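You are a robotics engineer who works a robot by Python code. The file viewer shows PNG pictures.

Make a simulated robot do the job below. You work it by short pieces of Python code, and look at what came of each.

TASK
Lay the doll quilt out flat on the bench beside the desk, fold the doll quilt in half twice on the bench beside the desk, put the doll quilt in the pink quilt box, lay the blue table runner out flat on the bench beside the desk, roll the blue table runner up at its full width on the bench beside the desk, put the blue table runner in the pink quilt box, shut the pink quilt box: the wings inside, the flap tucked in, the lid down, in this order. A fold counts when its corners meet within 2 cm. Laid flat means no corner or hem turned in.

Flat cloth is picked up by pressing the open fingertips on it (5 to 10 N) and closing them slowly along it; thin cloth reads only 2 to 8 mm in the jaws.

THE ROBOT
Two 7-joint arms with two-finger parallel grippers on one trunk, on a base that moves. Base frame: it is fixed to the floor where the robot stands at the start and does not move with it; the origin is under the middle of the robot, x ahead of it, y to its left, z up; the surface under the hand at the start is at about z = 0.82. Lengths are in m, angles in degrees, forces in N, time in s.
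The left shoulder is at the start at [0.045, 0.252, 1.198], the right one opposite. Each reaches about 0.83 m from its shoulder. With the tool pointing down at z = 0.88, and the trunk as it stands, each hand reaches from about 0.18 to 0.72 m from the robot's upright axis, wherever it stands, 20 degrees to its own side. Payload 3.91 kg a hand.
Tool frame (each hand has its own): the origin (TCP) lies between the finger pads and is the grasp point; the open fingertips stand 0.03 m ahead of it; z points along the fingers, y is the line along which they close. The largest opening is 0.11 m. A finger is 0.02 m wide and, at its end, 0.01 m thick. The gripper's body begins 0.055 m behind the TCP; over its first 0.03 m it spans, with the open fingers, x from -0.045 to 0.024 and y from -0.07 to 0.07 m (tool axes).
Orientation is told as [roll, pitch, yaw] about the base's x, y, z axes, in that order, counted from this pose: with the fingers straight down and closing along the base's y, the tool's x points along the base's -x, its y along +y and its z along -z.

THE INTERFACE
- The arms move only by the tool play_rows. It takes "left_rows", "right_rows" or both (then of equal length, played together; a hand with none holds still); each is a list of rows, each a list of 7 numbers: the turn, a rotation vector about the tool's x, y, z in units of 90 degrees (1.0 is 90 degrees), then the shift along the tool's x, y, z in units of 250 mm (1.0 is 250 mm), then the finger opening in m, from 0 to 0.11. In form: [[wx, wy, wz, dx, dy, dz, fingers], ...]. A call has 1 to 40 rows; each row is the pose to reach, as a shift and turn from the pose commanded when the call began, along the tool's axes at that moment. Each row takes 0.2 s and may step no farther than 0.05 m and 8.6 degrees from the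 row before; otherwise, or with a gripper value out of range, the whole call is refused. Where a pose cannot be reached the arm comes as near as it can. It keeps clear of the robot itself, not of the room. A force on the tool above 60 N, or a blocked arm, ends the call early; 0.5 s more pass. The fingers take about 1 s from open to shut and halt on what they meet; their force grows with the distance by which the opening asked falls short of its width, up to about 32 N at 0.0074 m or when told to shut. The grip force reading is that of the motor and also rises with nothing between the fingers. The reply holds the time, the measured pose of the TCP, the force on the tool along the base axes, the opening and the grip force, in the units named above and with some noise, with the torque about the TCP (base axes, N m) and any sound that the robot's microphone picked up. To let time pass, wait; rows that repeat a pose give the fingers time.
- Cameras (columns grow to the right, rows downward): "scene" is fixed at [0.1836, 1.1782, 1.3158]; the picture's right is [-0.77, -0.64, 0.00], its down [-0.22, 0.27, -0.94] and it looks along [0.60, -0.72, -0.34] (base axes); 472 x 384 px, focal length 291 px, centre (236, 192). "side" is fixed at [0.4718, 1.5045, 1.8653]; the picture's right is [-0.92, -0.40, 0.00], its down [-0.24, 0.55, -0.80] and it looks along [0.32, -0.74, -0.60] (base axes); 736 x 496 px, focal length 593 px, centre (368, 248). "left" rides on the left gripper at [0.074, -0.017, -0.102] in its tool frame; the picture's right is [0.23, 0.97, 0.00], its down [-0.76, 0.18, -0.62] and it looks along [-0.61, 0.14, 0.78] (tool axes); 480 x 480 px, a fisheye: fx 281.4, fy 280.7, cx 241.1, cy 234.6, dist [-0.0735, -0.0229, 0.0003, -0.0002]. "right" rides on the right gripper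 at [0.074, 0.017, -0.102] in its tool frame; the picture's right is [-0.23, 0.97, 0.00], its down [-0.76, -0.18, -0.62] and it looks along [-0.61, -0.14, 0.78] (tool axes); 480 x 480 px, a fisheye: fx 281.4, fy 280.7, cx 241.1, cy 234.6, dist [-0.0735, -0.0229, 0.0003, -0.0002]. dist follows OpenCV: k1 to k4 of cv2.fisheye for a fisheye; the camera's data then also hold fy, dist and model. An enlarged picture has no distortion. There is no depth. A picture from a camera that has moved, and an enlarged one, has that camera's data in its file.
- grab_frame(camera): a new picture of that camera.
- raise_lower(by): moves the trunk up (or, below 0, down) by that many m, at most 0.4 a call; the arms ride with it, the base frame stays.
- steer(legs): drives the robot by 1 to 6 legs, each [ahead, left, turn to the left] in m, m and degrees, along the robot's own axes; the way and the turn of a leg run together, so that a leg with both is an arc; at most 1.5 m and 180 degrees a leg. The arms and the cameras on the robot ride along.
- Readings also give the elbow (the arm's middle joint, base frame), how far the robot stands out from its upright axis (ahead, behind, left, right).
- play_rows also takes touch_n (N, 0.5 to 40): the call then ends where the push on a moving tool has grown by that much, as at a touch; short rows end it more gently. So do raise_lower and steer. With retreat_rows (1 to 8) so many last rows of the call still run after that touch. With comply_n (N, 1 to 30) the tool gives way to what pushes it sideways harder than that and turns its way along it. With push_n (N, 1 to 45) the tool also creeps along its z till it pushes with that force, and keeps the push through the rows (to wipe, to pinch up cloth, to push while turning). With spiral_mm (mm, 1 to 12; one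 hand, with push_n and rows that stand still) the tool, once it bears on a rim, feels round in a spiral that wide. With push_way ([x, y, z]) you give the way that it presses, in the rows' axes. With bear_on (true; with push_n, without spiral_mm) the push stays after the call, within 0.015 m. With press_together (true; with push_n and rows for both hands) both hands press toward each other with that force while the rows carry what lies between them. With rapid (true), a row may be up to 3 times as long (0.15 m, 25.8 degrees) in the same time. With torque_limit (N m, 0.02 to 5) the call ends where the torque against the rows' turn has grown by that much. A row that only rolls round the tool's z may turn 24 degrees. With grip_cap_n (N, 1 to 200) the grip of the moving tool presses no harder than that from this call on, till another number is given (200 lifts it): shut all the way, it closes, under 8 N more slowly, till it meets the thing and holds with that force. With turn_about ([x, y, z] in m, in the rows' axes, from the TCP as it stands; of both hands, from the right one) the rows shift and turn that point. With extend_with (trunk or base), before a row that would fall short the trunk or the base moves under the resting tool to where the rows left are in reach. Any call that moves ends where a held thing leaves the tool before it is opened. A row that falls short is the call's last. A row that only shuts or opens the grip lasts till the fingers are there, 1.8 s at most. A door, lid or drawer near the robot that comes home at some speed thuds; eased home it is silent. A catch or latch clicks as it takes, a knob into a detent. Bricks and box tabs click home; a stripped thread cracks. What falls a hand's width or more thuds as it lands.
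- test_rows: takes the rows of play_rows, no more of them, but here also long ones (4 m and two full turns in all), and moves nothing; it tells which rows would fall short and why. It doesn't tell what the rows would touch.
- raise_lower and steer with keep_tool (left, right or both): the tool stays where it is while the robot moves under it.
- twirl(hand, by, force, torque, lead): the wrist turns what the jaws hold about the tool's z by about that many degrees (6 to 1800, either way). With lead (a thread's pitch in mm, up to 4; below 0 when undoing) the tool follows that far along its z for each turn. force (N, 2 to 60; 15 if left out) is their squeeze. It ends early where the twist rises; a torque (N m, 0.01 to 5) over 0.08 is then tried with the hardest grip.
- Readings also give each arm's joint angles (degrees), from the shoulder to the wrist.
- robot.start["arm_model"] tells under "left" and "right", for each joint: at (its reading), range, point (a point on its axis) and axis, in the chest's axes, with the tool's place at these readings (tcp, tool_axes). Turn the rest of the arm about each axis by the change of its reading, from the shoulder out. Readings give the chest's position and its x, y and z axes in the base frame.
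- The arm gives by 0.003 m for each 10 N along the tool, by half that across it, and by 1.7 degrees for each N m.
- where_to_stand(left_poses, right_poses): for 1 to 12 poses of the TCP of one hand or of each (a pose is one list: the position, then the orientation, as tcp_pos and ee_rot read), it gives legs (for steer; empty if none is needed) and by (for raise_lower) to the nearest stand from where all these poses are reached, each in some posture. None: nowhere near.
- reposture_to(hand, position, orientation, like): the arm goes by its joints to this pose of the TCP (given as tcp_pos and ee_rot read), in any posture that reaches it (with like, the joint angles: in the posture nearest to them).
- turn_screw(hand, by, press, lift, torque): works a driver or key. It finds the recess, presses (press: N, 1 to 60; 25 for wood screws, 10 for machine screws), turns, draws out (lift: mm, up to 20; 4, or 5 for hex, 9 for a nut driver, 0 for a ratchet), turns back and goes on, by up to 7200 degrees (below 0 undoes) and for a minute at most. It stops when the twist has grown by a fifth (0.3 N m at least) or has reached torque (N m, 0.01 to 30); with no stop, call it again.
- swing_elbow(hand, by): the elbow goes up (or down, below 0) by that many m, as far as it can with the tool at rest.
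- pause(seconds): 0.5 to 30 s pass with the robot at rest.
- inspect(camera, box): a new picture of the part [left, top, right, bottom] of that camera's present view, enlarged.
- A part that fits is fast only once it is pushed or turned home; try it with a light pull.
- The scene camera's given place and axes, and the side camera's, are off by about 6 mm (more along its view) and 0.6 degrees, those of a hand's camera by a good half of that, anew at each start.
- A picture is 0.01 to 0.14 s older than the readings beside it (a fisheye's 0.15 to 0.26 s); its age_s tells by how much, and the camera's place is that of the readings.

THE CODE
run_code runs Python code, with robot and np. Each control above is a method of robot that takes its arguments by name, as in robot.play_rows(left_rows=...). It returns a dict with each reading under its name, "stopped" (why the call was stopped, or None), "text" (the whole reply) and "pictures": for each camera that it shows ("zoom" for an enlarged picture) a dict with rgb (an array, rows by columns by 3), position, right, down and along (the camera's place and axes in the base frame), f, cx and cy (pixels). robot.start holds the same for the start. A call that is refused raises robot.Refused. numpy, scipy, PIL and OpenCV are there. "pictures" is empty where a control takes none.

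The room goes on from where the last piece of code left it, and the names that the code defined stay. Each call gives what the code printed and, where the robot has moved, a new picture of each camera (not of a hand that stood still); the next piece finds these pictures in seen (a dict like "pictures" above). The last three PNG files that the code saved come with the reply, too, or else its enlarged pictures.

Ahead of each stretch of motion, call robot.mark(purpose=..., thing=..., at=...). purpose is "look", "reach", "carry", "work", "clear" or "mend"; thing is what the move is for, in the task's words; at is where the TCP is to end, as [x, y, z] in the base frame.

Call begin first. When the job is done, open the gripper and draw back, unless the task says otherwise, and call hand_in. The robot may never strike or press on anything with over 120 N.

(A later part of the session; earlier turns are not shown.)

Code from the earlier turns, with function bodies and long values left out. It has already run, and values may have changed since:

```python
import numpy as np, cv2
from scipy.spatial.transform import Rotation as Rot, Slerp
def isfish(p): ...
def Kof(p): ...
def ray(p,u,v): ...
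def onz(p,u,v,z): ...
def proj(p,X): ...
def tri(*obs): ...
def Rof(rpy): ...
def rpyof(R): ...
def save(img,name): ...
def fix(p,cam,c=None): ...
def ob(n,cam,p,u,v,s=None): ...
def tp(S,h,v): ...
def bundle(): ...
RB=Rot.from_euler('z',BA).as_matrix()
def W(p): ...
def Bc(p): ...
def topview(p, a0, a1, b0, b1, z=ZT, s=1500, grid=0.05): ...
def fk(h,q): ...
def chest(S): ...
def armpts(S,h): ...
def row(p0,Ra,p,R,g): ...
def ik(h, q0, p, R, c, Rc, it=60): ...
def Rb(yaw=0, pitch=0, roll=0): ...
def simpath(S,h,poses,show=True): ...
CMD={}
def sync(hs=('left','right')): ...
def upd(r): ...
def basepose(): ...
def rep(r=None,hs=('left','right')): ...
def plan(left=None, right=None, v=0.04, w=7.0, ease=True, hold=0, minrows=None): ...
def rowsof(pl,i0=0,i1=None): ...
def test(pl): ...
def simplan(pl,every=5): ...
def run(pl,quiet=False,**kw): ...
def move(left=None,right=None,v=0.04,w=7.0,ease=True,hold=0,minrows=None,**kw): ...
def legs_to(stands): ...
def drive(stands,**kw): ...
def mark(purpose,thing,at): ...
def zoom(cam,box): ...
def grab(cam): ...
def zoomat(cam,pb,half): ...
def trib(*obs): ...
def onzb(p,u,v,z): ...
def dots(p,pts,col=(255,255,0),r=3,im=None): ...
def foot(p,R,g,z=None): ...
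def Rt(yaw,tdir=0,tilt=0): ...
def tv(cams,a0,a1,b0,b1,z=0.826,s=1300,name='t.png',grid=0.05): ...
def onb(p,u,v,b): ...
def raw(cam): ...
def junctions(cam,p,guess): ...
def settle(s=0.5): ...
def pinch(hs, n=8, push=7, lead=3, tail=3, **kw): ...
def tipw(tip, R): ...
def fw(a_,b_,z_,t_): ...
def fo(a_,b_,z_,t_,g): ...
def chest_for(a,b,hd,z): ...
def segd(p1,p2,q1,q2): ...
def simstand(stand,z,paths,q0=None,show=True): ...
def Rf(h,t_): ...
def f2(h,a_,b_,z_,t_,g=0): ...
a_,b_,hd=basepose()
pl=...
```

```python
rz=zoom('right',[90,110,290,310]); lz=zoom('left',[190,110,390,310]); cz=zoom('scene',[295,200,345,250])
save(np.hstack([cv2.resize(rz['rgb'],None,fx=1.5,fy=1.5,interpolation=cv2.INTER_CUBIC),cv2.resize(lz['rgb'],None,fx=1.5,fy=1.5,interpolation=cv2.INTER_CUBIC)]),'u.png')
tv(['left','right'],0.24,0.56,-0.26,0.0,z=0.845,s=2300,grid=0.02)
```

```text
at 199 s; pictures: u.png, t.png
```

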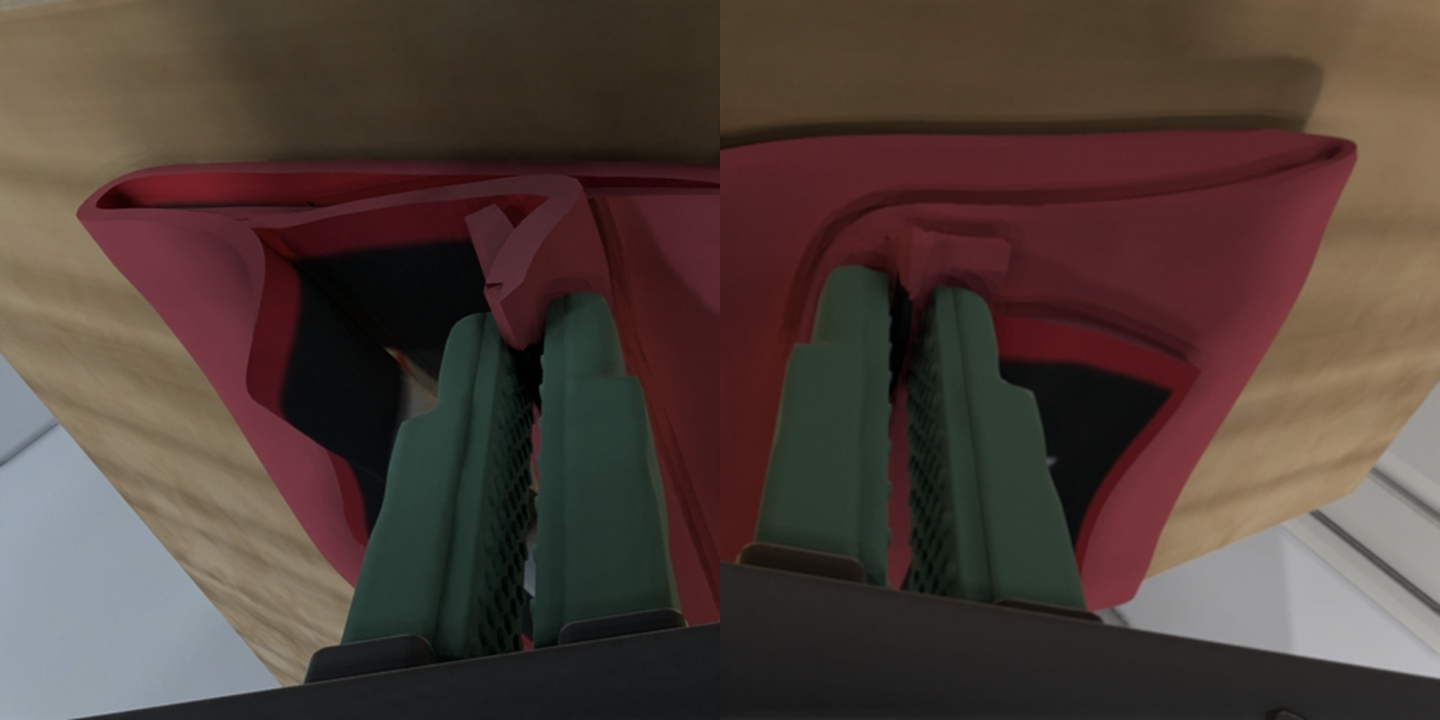

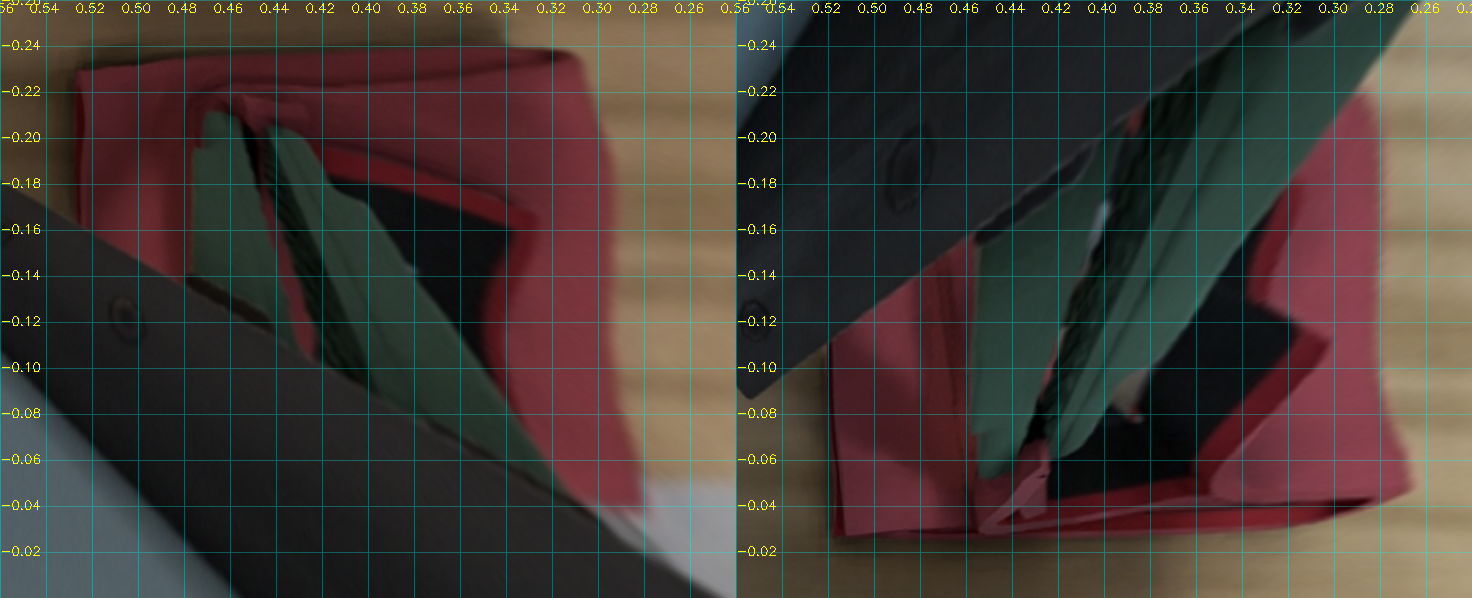

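```python
mark('clear','doll quilt',[0.44,-0.06,0.98])
pl=plan(left=[f2('left',0.458,-0.204,0.861,32,0.044),f2('left',0.477,-0.204,0.895,26,0.048),([0.50,-0.26,1.0],Rf('left',20),0.05)],right=[f2('right',0.448,-0.055,0.861,32,0.044),f2('right',0.467,-0.055,0.895,26,0.048),([0.39,-0.085,0.975],Rf('right',0),0.05)],v=[0.01,0.012,0.025],minrows=[4,1,1])
if test(pl): r=run(pl)
lv=grab('left'); rv=grab('right')
tv([lv,rv],0.24,0.56,-0.26,0.0,z=0.845,s=2300,grid=0.02)
```

```text
14 rows: every row is in reach
  >> left joints allow a turn about the tool's z of [60.0, -280.0]
  >> right joints allow a turn about the tool's z of [290.0, -60.0]
  >> stops so far 1
t 202.1 base [   0.515    0.298 -109.758] chest [0.5672, 0.7489, 1.2335] out [0.608, 0.28, 0.527, 0.346]
  left p [ 0.5005 -0.2611  1.0008] z [-0.35 -0.   -0.94] y [-0.94 -0.    0.35] F [-0.5  0.9 -0.5] w 0.0496 gf 0.0 elb [ 0.84 -0.12  1.15] q [  84   41  -69   94   82  -79 -112]
  right p [ 0.3906 -0.0849  0.9767] z [-0.   -0.07 -1.  ] y [ 1. -0. -0.] F [-0.6 -0.5  0.4] w 0.0496 gf 0.1 elb [0.11 0.07 1.17] q [  96   13  -91  101 -103   88 -111]
   (14 rows, wall 8s)
at 202 s; pictures: scene, right, left, side, t.png
```

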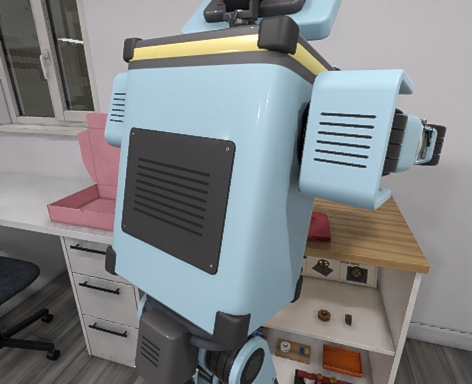

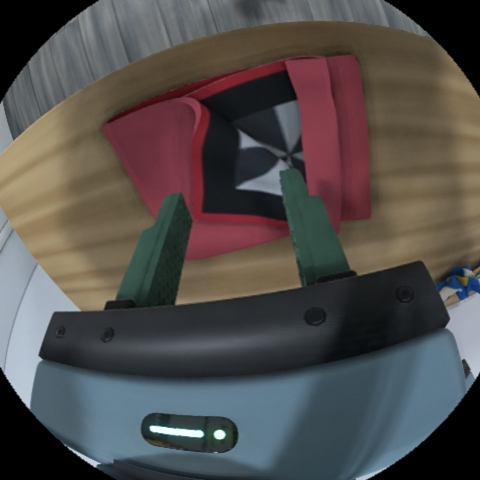

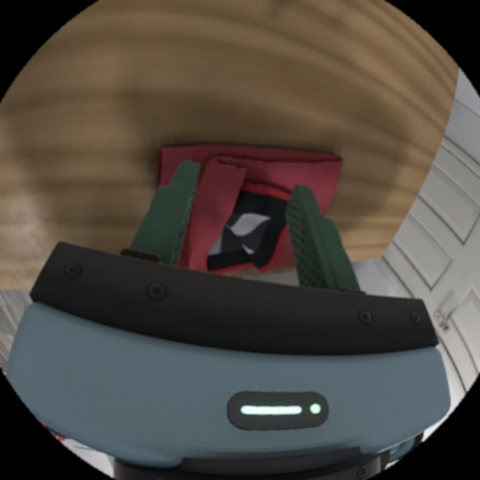

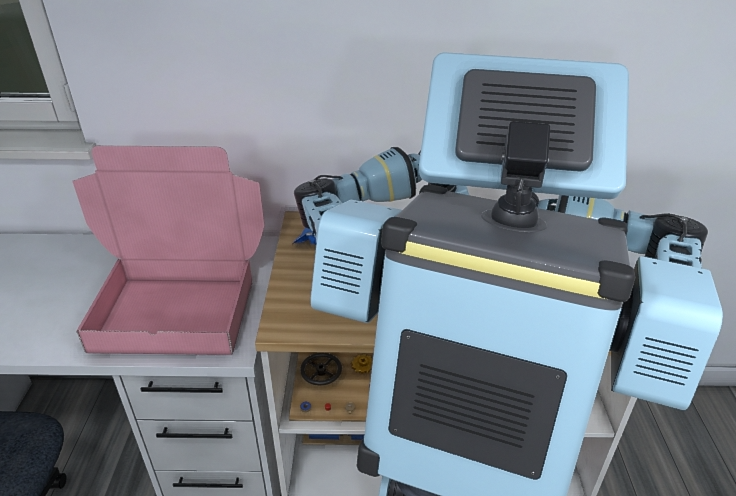

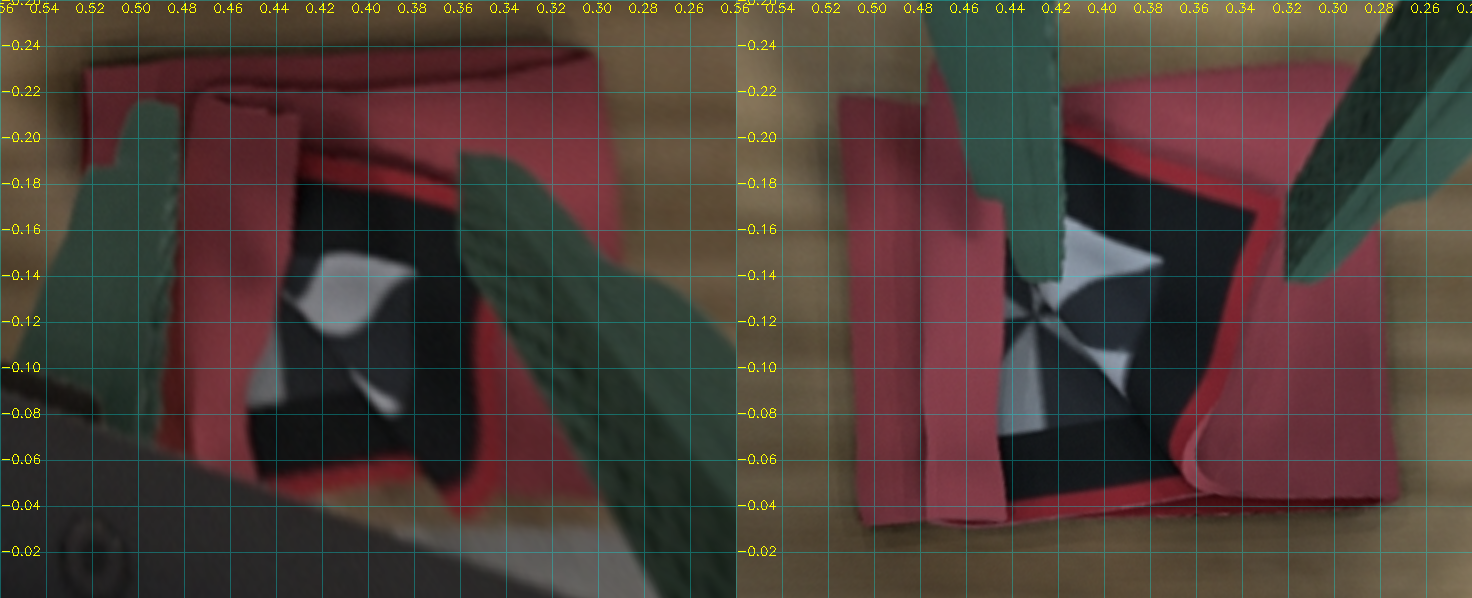

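```python
mark('mend','doll quilt',[0.53,-0.112,0.877])
Rs=Rt(-180)
pl=plan(right=[([0.415,-0.112,0.915],Rs,0.08),([0.418,-0.112,0.879],Rs,0.08),([0.435,-0.112,0.876],Rs,0.08),([0.525,-0.112,0.878],Rs,0.08),([0.50,-0.105,0.94],Rs,0.07)],
        left=[([0.56,-0.31,1.02],Rf('left',25),0.05)]*5,v=[0.03,0.015,0.008,0.013,0.025],w=8)
if test(pl): r=run(pl)
lv=grab('left'); rv=grab('right')
tv([lv,rv],0.24,0.56,-0.26,0.0,z=0.845,s=2300,grid=0.02)
```

```text
28 rows: every row is in reach
  >> left joints allow a turn about the tool's z of [40.0, -290.0]
  >> right joints allow a turn about the tool's z of [210.0, -150.0]
  >> stops so far 1
t 208.5 base [   0.515    0.298 -109.758] chest [0.5684, 0.7479, 1.233] out [0.631, 0.28, 0.556, 0.314]
  left p [ 0.5599 -0.3103  1.0194] z [-0.42 -0.   -0.91] y [-0.91  0.    0.42] F [-0.3  0.1 -0.2] w 0.0496 gf 0.0 elb [ 0.87 -0.11  1.15] q [  84   48  -65   87   90  -78 -125]
  right p [ 0.5018 -0.1056  0.9405] z [-0.   -0.01 -1.  ] y [-0.01 -1.    0.01] F [ 0.8 -1.2 -1.3] w 0.0703 gf 0.0 elb [0.23 0.04 1.12] q [  86   -7  -86   81 -110   93  -23]
   (28 rows, wall 13s)
at 209 s; pictures: scene, right, left, side, t.png
```

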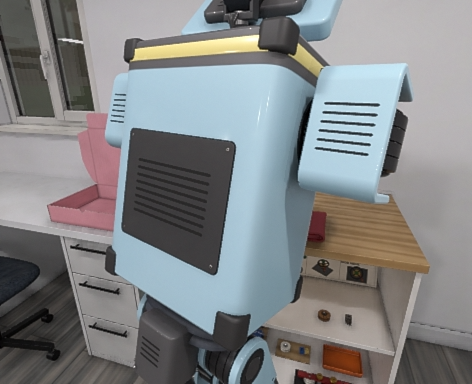

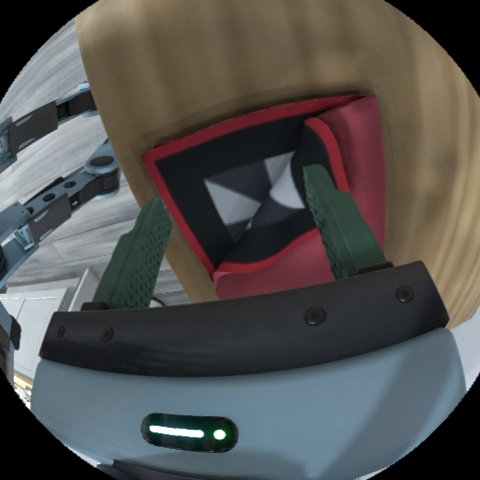

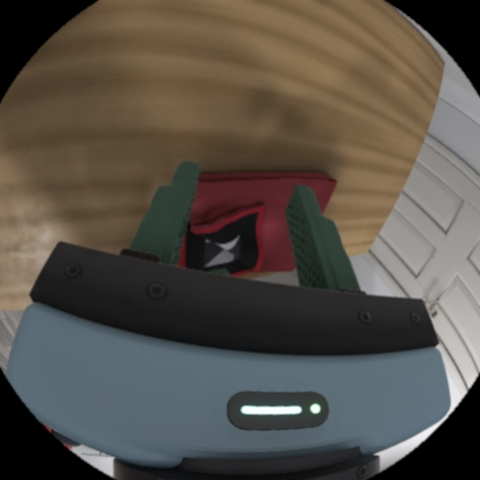

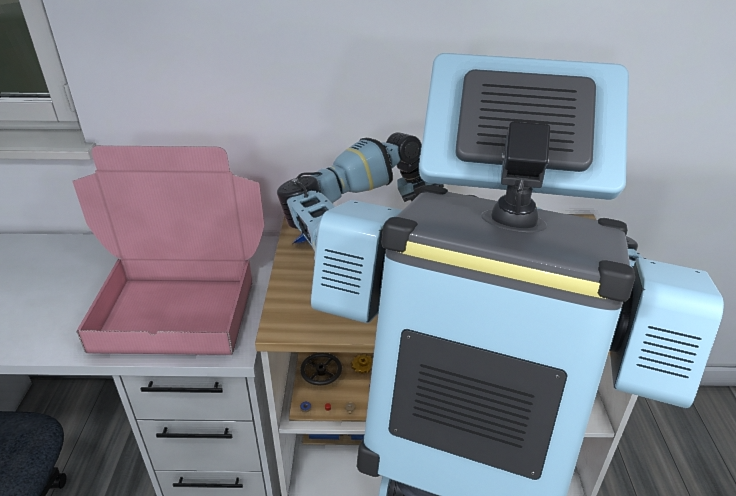

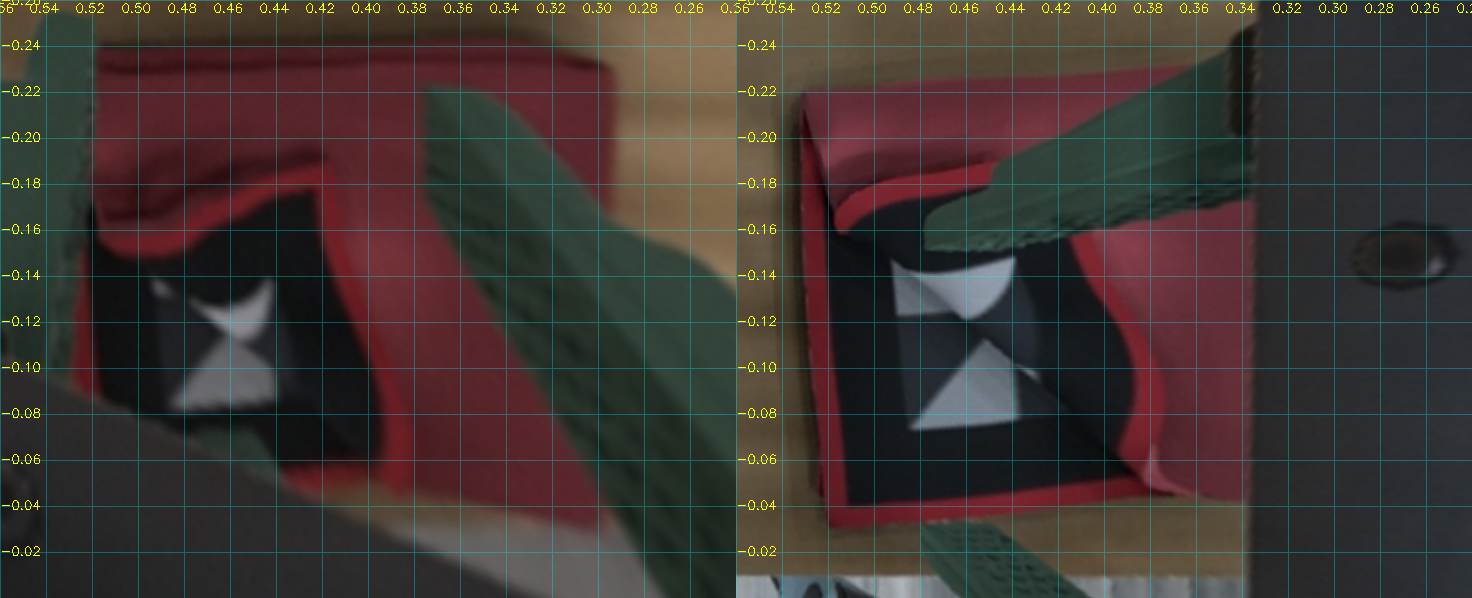

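```python
mark('mend','doll quilt',[0.50,-0.06,0.88])
Rs=Rt(-128,52,12)
d=np.array([np.cos(np.radians(52)),np.sin(np.radians(52)),0]); s0=np.array([0.416,-0.184,0])
def sw(s,z,g=0.025): return (tipw(s0+d*s+[0,0,z],Rs),Rs,g)
pl=plan(right=[sw(-0.02,0.895),sw(-0.018,0.853),sw(-0.005,0.849),sw(0.07,0.849),sw(0.15,0.853),([0.49,-0.085,0.95],Rt(-150),0.03)],v=[0.03,0.015,0.008,0.013,0.015,0.025],w=8)
if test(pl): r=run(pl)
lv=grab('left'); rv=grab('right')
tv([lv,rv],0.24,0.56,-0.26,0.0,z=0.845,s=2300,grid=0.02)
```

```text
28 rows: every row is in reach
  >> right joints allow a turn about the tool's z of [230.0, -120.0]
  >> stops so far 1
t 214.6 base [   0.515    0.298 -109.758] chest [0.5684, 0.7478, 1.2329] out [0.631, 0.28, 0.556, 0.311]
  right p [ 0.4905 -0.0858  0.9491] z [ 0.  0. -1.] y [ 0.5  -0.87  0.  ] F [-0.2  0.6 -1. ] w 0.0295 gf 0.1 elb [0.21 0.04 1.13] q [  87   -4  -86   88 -108   94  -49]
   (28 rows, wall 14s)
at 215 s; pictures: scene, right, side, t.png
```

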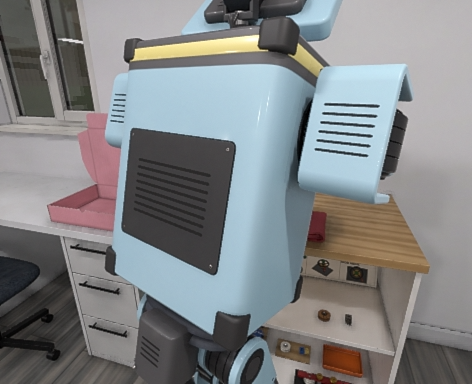

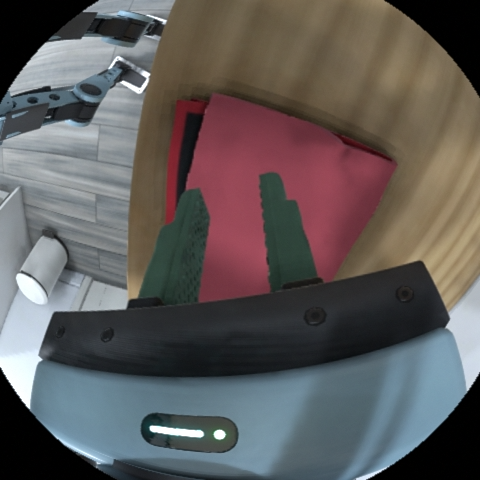

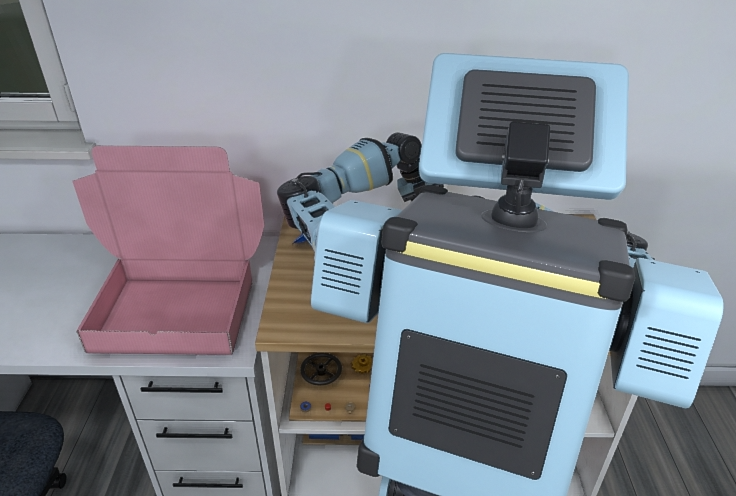

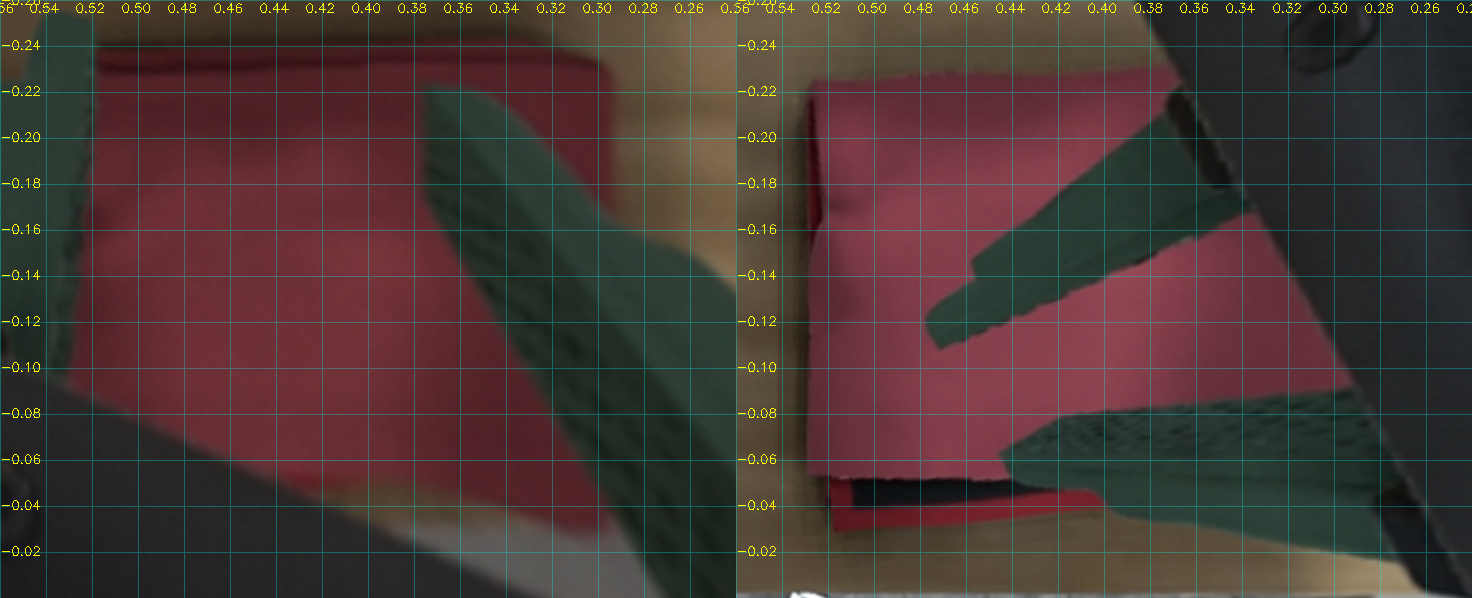

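```python
mark('work','doll quilt',[0.503,-0.05,0.87])
Rs=Rt(-150)
pl=plan(right=[([0.512,-0.072,0.89],Rs,0.0),([0.512,-0.072,0.8695],Rs,0.0),([0.512,-0.072,0.8695],Rs,0.0),([0.504,-0.051,0.8695],Rs,0.0)],v=[0.02,0.008,0.005,0.005],hold=2)
r=run(pl)
rz=zoom('right',[130,90,330,290]); save(rz['rgb'],'u.png')
tv([rz],0.44,0.56,-0.12,0.0,z=0.842,s=5000,grid=0.01)
```

```text
>> right joints allow a turn about the tool's z of [210.0, -130.0]
  >> stops so far 1
t 217.7 base [   0.515    0.298 -109.758] chest [0.5684, 0.7478, 1.2329] out [0.631, 0.28, 0.556, 0.311]
  right p [ 0.5063 -0.0519  0.8712] z [ 0.  0. -1.] y [ 0.5  -0.87 -0.  ] F [0.1 0.1 0.3] w 0.0002 gf 25.0 elb [0.22 0.06 1.09] q [  79   -5  -93   88 -115   88  -46]
   (15 rows, wall 8s)
at 218 s; pictures: scene, right, side, u.png, t.png
```

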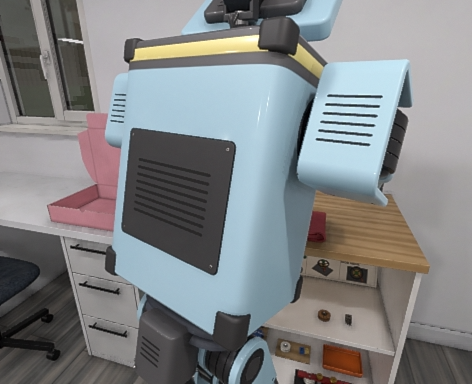

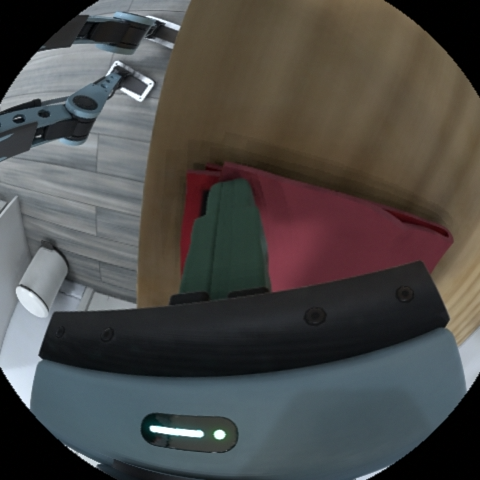

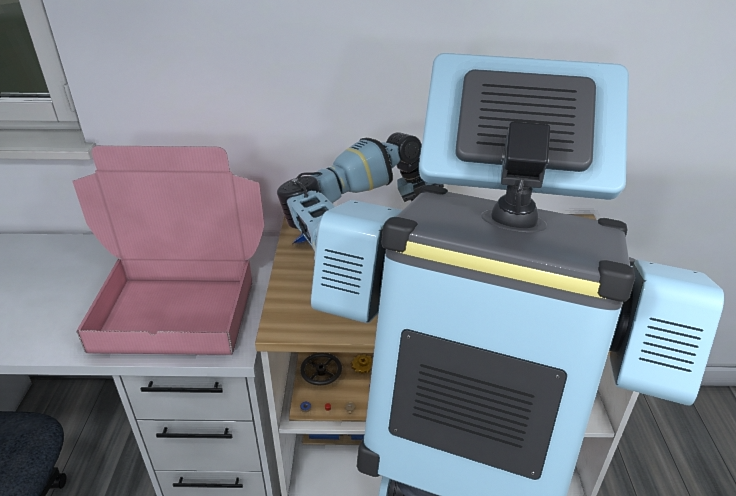

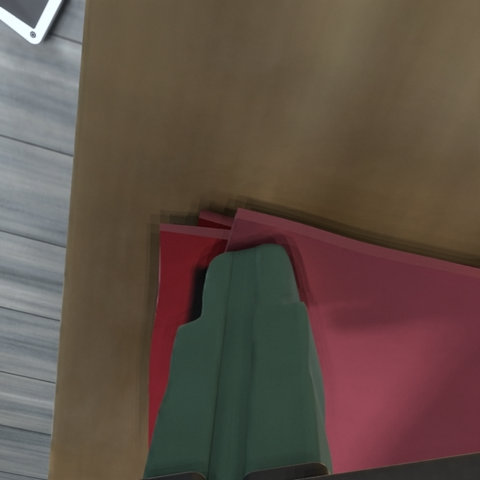

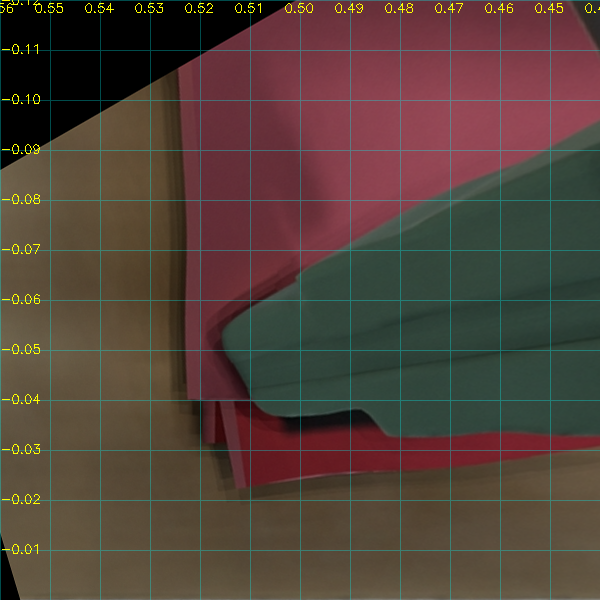

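```python
pl=plan(right=[([0.504,-0.051,0.882],Rs,0.0),([0.509,-0.068,0.882],Rs,0.0),([0.509,-0.068,0.8712],Rs,0.0),([0.509,-0.068,0.8712],Rs,0.0),([0.501,-0.052,0.8712],Rs,0.0),([0.500,-0.055,0.895],Rs,0.0)],v=[0.008,0.012,0.006,0.005,0.004,0.01],hold=1)
r=run(pl)
rz=zoom('right',[140,100,300,260]); save(rz['rgb'],'u.png')
tv([rz],0.44,0.56,-0.12,0.0,z=0.842,s=5000,grid=0.01)
```

```text
>> right joints allow a turn about the tool's z of [240.0, -130.0]
  >> stops so far 1
t 221.2 base [   0.515    0.298 -109.758] chest [0.5684, 0.7478, 1.2329] out [0.631, 0.28, 0.556, 0.311]
  right p [ 0.5016 -0.0554  0.8944] z [ 0.    0.01 -1.  ] y [ 0.5  -0.87 -0.  ] F [ 0.1  0.6 -0.5] w 0.0002 gf 25.0 elb [0.22 0.05 1.1 ] q [  82   -4  -92   90 -113   90  -46]
   (16 rows, wall 7s)
at 221 s; pictures: scene, right, side, u.png, t.png
```

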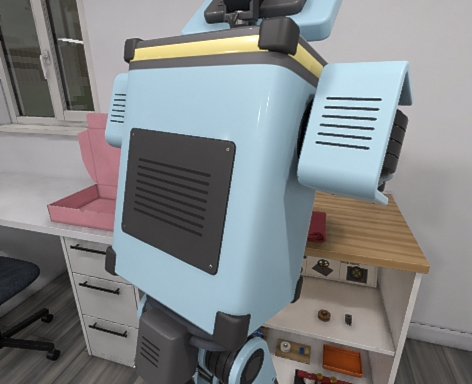

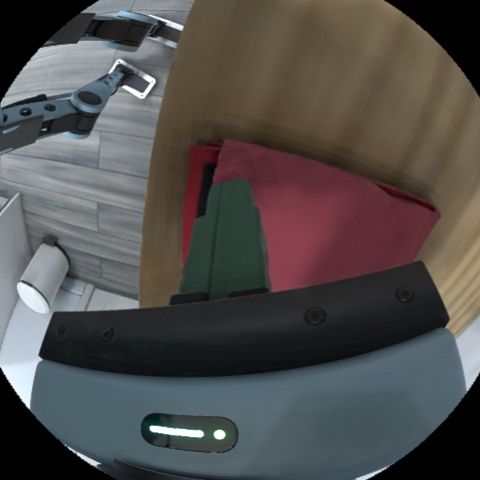

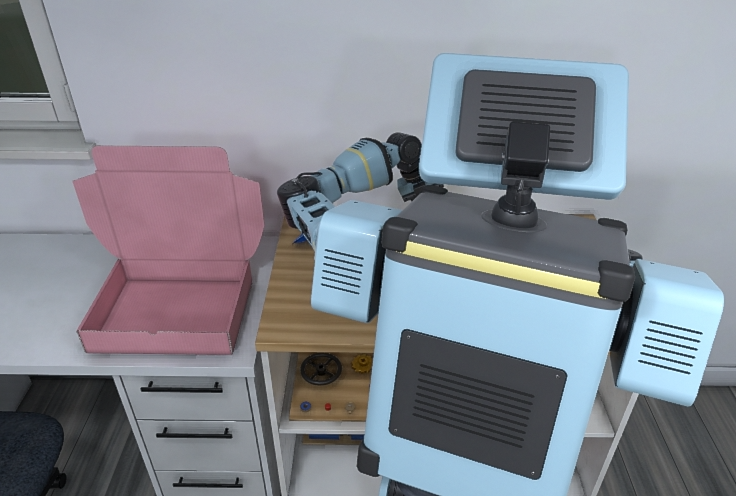

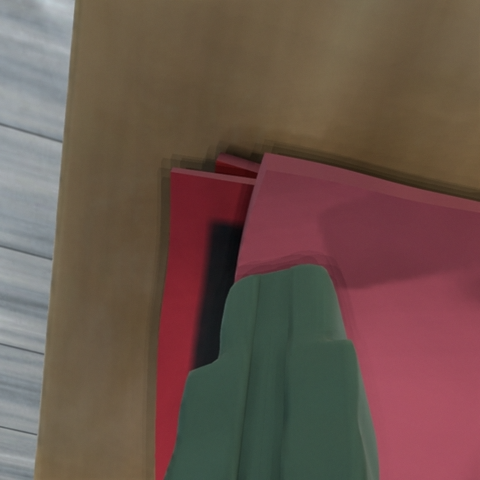

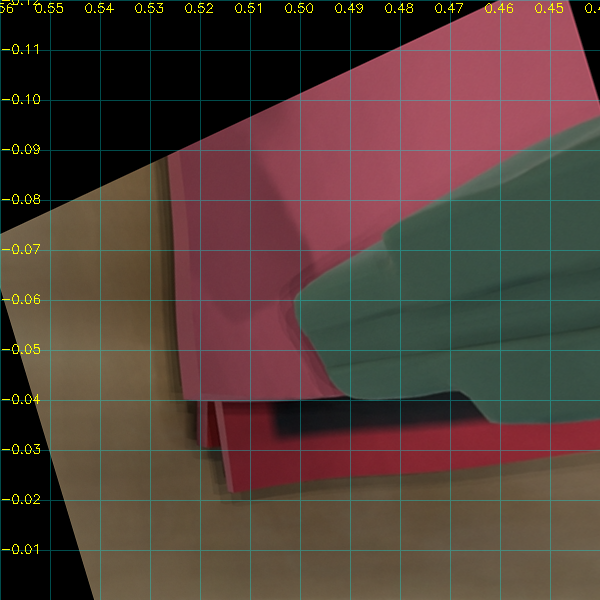

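```python
mark('reach','doll quilt',[0.534,-0.062,0.863])
pl=plan(right=[([0.43,-0.06,0.93],Rt(-120),0.05),([0.39,-0.07,0.95],Rt(-100,0,15),0.07)],left=[f2('left',0.56,-0.20,0.93,40,0.03),f2('left',0.54,-0.062,0.850,45,0.026)],v=0.03)
if test(pl): r=run(pl)
lz=zoom('left',[150,100,350,300]); rv=grab('right')
save(np.hstack([lz['rgb'],zoomat('right',[0.52,-0.06,0.84],0.06)['rgb']]),'u.png')
tv([lz,rv],0.46,0.58,-0.13,-0.01,z=0.841,s=5000,grid=0.01)
```

```text
12 rows: every row is in reach
  >> left joints allow a turn about the tool's z of [160.0, -320.0]
  >> right joints allow a turn about the tool's z of [290.0, -60.0]
  >> stops so far 1
t 224.3 base [   0.515    0.298 -109.758] chest [0.5683, 0.748, 1.2332] out [0.456, 0.28, 0.615, 0.394]
  left p [ 0.5607 -0.0629  0.8719] z [-0.71  0.   -0.71] y [-0.71  0.    0.71] F [-0.3  0.7  0. ] w 0.0266 gf 0.1 elb [0.98 0.   1.09] q [  45   66  -69  128   61  -33 -105]
  right p [ 0.3911 -0.0697  0.9521] z [ 0.26 -0.   -0.96] y [ 0.95 -0.18  0.26] F [ 0.5 -0.3  0. ] w 0.07 gf 0.1 elb [0.08 0.1  1.13] q [  87   20  -85  104 -100   79 -108]
   (12 rows, wall 3s)
at 224 s; pictures: scene, right, left, side, u.png, t.png
```

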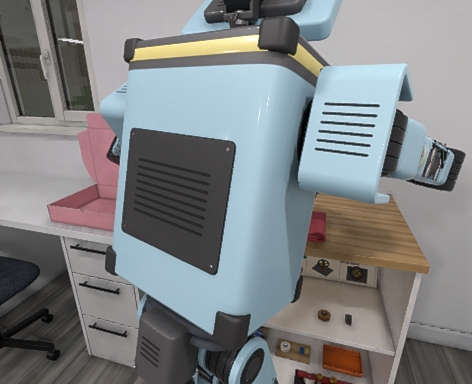

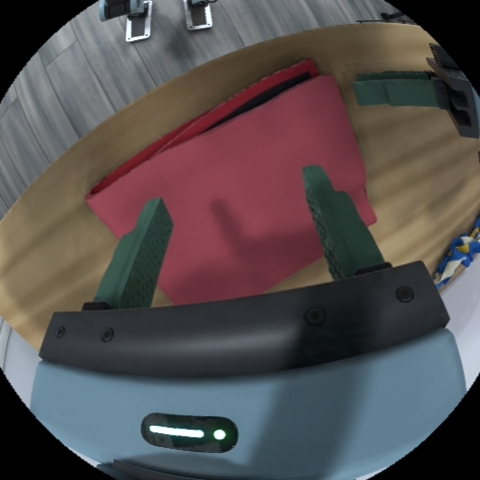

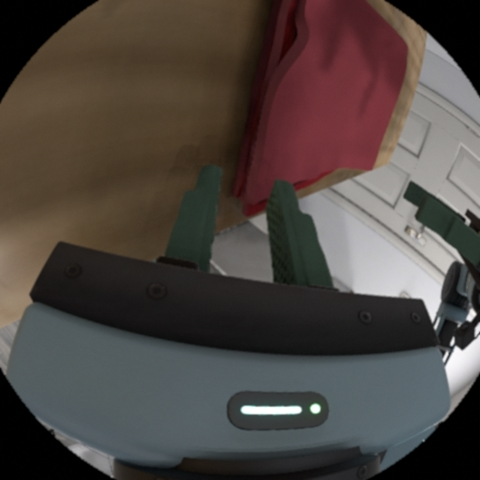

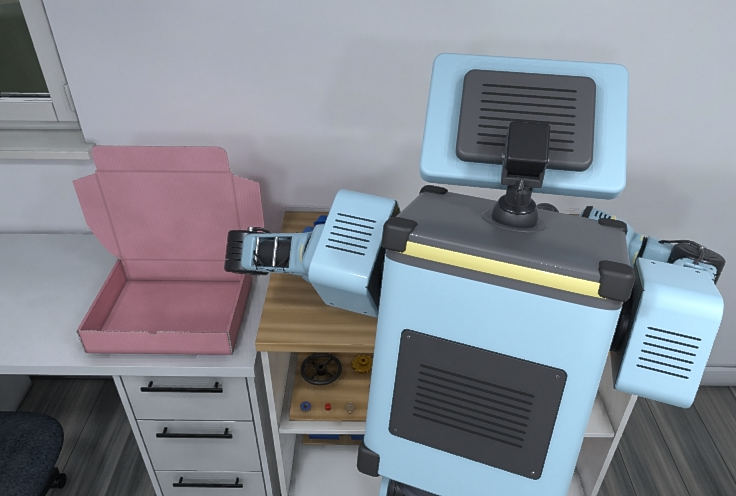

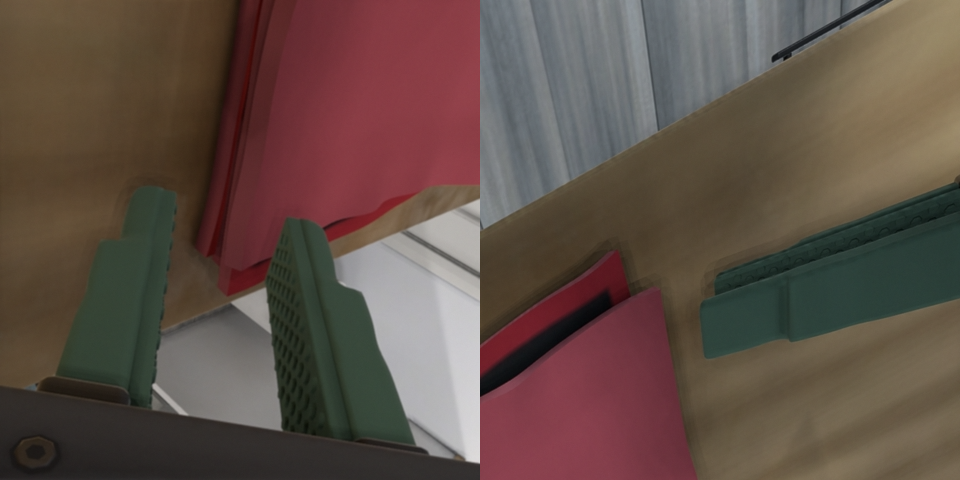

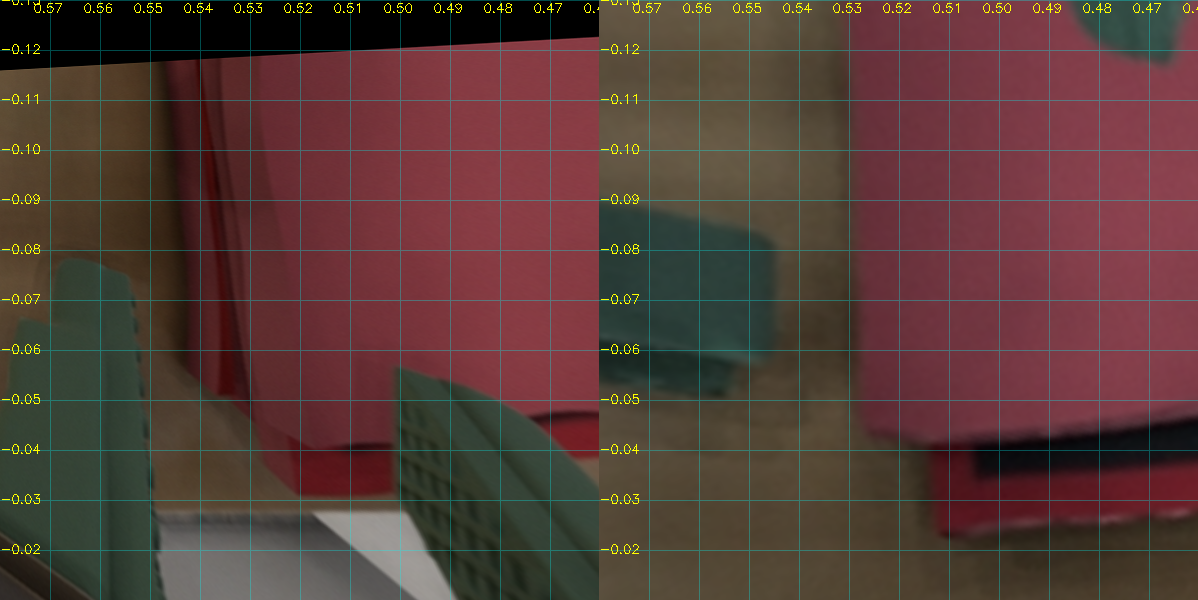

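```python
rz=zoomat('right',[0.52,-0.045,0.84],0.035); lz=zoom('left',[205,150,285,230])
save(np.hstack([lz['rgb'],rz['rgb']]),'u.png')
```

```text
at 224 s; pictures: u.png
```

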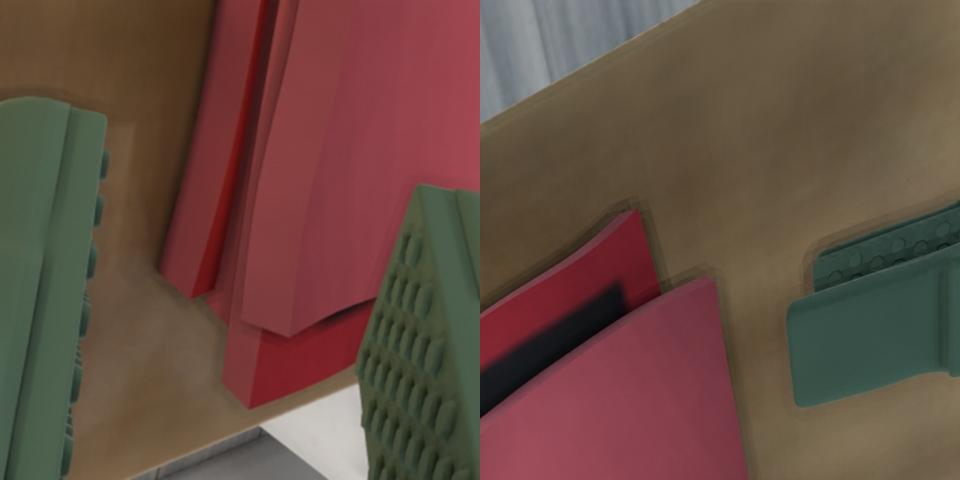

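```python
print('A top',trib((lz,290,336),(rz,236,282)),'C top',trib((lz,250,408),(rz,160,211)))
print('upper finger outer corners',trib((lz,420,186),(rz,318,407)))
for n,uv,z in [('E bot',(160,272),0.82),('E top',(191,298),0.826),('B bot',(205,303),0.826),('C bot',(222,380),0.832),('C top',(250,408),0.838),('A bot',(243,322),0.838),('A top',(290,336),0.844)]: print(n,onzb(lz,*uv,z))
print(np.array(foot(Bc(CMD['left'][0]),CMD['left'][1],0.0266)).round(4))
save(dots(lz,foot(Bc(CMD['left'][0]),CMD['left'][1],0.0266)),'t.png')
```

```text
A top (array([ 0.5249, -0.0451,  0.8464]), array([0.8, 0.8])) C top (array([ 0.5148, -0.0254,  0.8372]), array([0.8, 0.8]))
upper finger outer corners (array([ 0.5329, -0.0749,  0.861 ]), array([0.7, 0.7]))
E bot [ 0.517  -0.0364  0.82  ]
E top [ 0.5173 -0.0363  0.826 ]
B bot [ 0.5144 -0.0348  0.826 ]
C bot [ 0.5148 -0.0271  0.832 ]
C top [ 0.5158 -0.0272  0.838 ]
A bot [ 0.5221 -0.0417  0.838 ]
A top [ 0.521  -0.0433  0.844 ]
[[ 0.5494 -0.052   0.8406]
 [ 0.5494 -0.072   0.8406]
 [ 0.5565 -0.072   0.8335]
 [ 0.5565 -0.052   0.8335]
 [ 0.5306 -0.052   0.8594]
 [ 0.5306 -0.072   0.8594]
 [ 0.5235 -0.072   0.8665]
 [ 0.5235 -0.052   0.8665]]
at 224 s; pictures: t.png
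```

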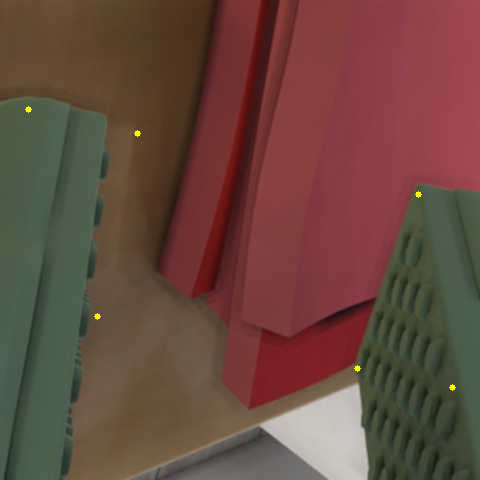

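```python
r=move(left=[f2('left',0.530,-0.059,0.8445,45,0.026),f2('left',0.5135,-0.059,0.8445,45,0.026)],v=0.006,quiet=True)
l1_=zoom('left',[180,120,320,260])
r=move(left=[f2('left',0.5135,-0.059,0.846,45,0.0)],minrows=4,hold=1)
l2_=zoom('left',[180,120,320,260]); rz=zoomat('right',[0.52,-0.05,0.84],0.045)
save(np.hstack([l1_['rgb'],l2_['rgb'],rz['rgb']]),'u.png')
```

```text
>> left joints allow a turn about the tool's z of [170.0, -320.0]
  >> stops so far 1
t 232.8 base [   0.515    0.298 -109.758] chest [0.5683, 0.7481, 1.2334] out [0.456, 0.28, 0.599, 0.394]
  left p [ 0.5345 -0.0597  0.8681] z [-0.71  0.   -0.71] y [-0.71  0.    0.71] F [0.1 0.7 0.2] w 0.0027 gf 14.8 elb [ 0.97 -0.01  1.08] q [  46   61  -70  127   56  -36 -100]
   (7 rows, wall 22s)
at 233 s; pictures: scene, left, side, u.png
```

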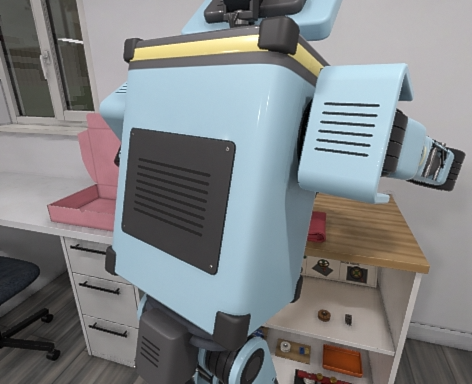

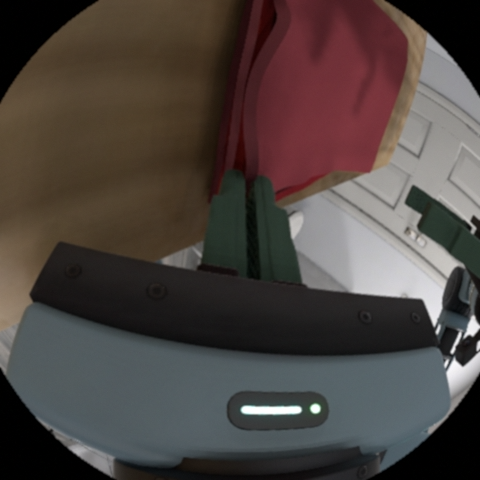

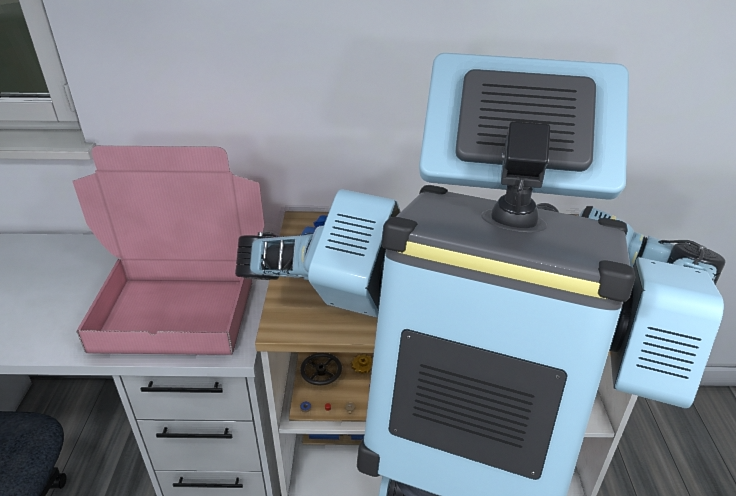

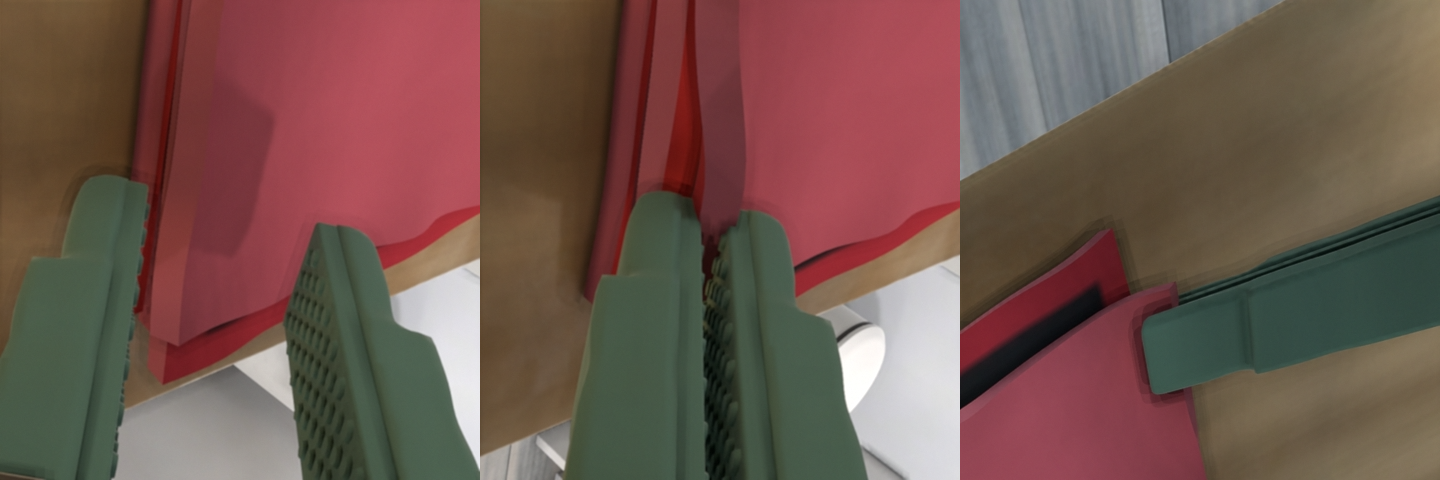

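```python
mark('work','doll quilt',[0.528,-0.043,0.872])
r=move(left=[f2('left',0.513,-0.055,0.853,45,0.0),f2('left',0.507,-0.043,0.852,45,0.0)],v=0.004,hold=1)
l2_=zoom('left',[170,110,330,270]); rz=zoomat('right',[0.52,-0.05,0.84],0.045)
save(np.hstack([l2_['rgb'],rz['rgb']]),'u.png')
tv(['right'],0.26,0.56,-0.26,0.0,z=0.842,s=2600,grid=0.02)
```

```text
>> left joints allow a turn about the tool's z of [170.0, -320.0]
  >> stops so far 1
t 235.0 base [   0.515    0.298 -109.758] chest [0.5683, 0.7481, 1.2334] out [0.456, 0.28, 0.596, 0.394]
  left p [ 0.5282 -0.0427  0.8731] z [-0.71  0.   -0.71] y [-0.71  0.    0.71] F [-0.  -0.9  1.1] w 0.0027 gf 15.4 elb [ 0.97 -0.    1.07] q [ 45  60 -69 130  51 -38 -95]
   (9 rows, wall 7s)
at 235 s; pictures: scene, left, side, u.png, t.png
```

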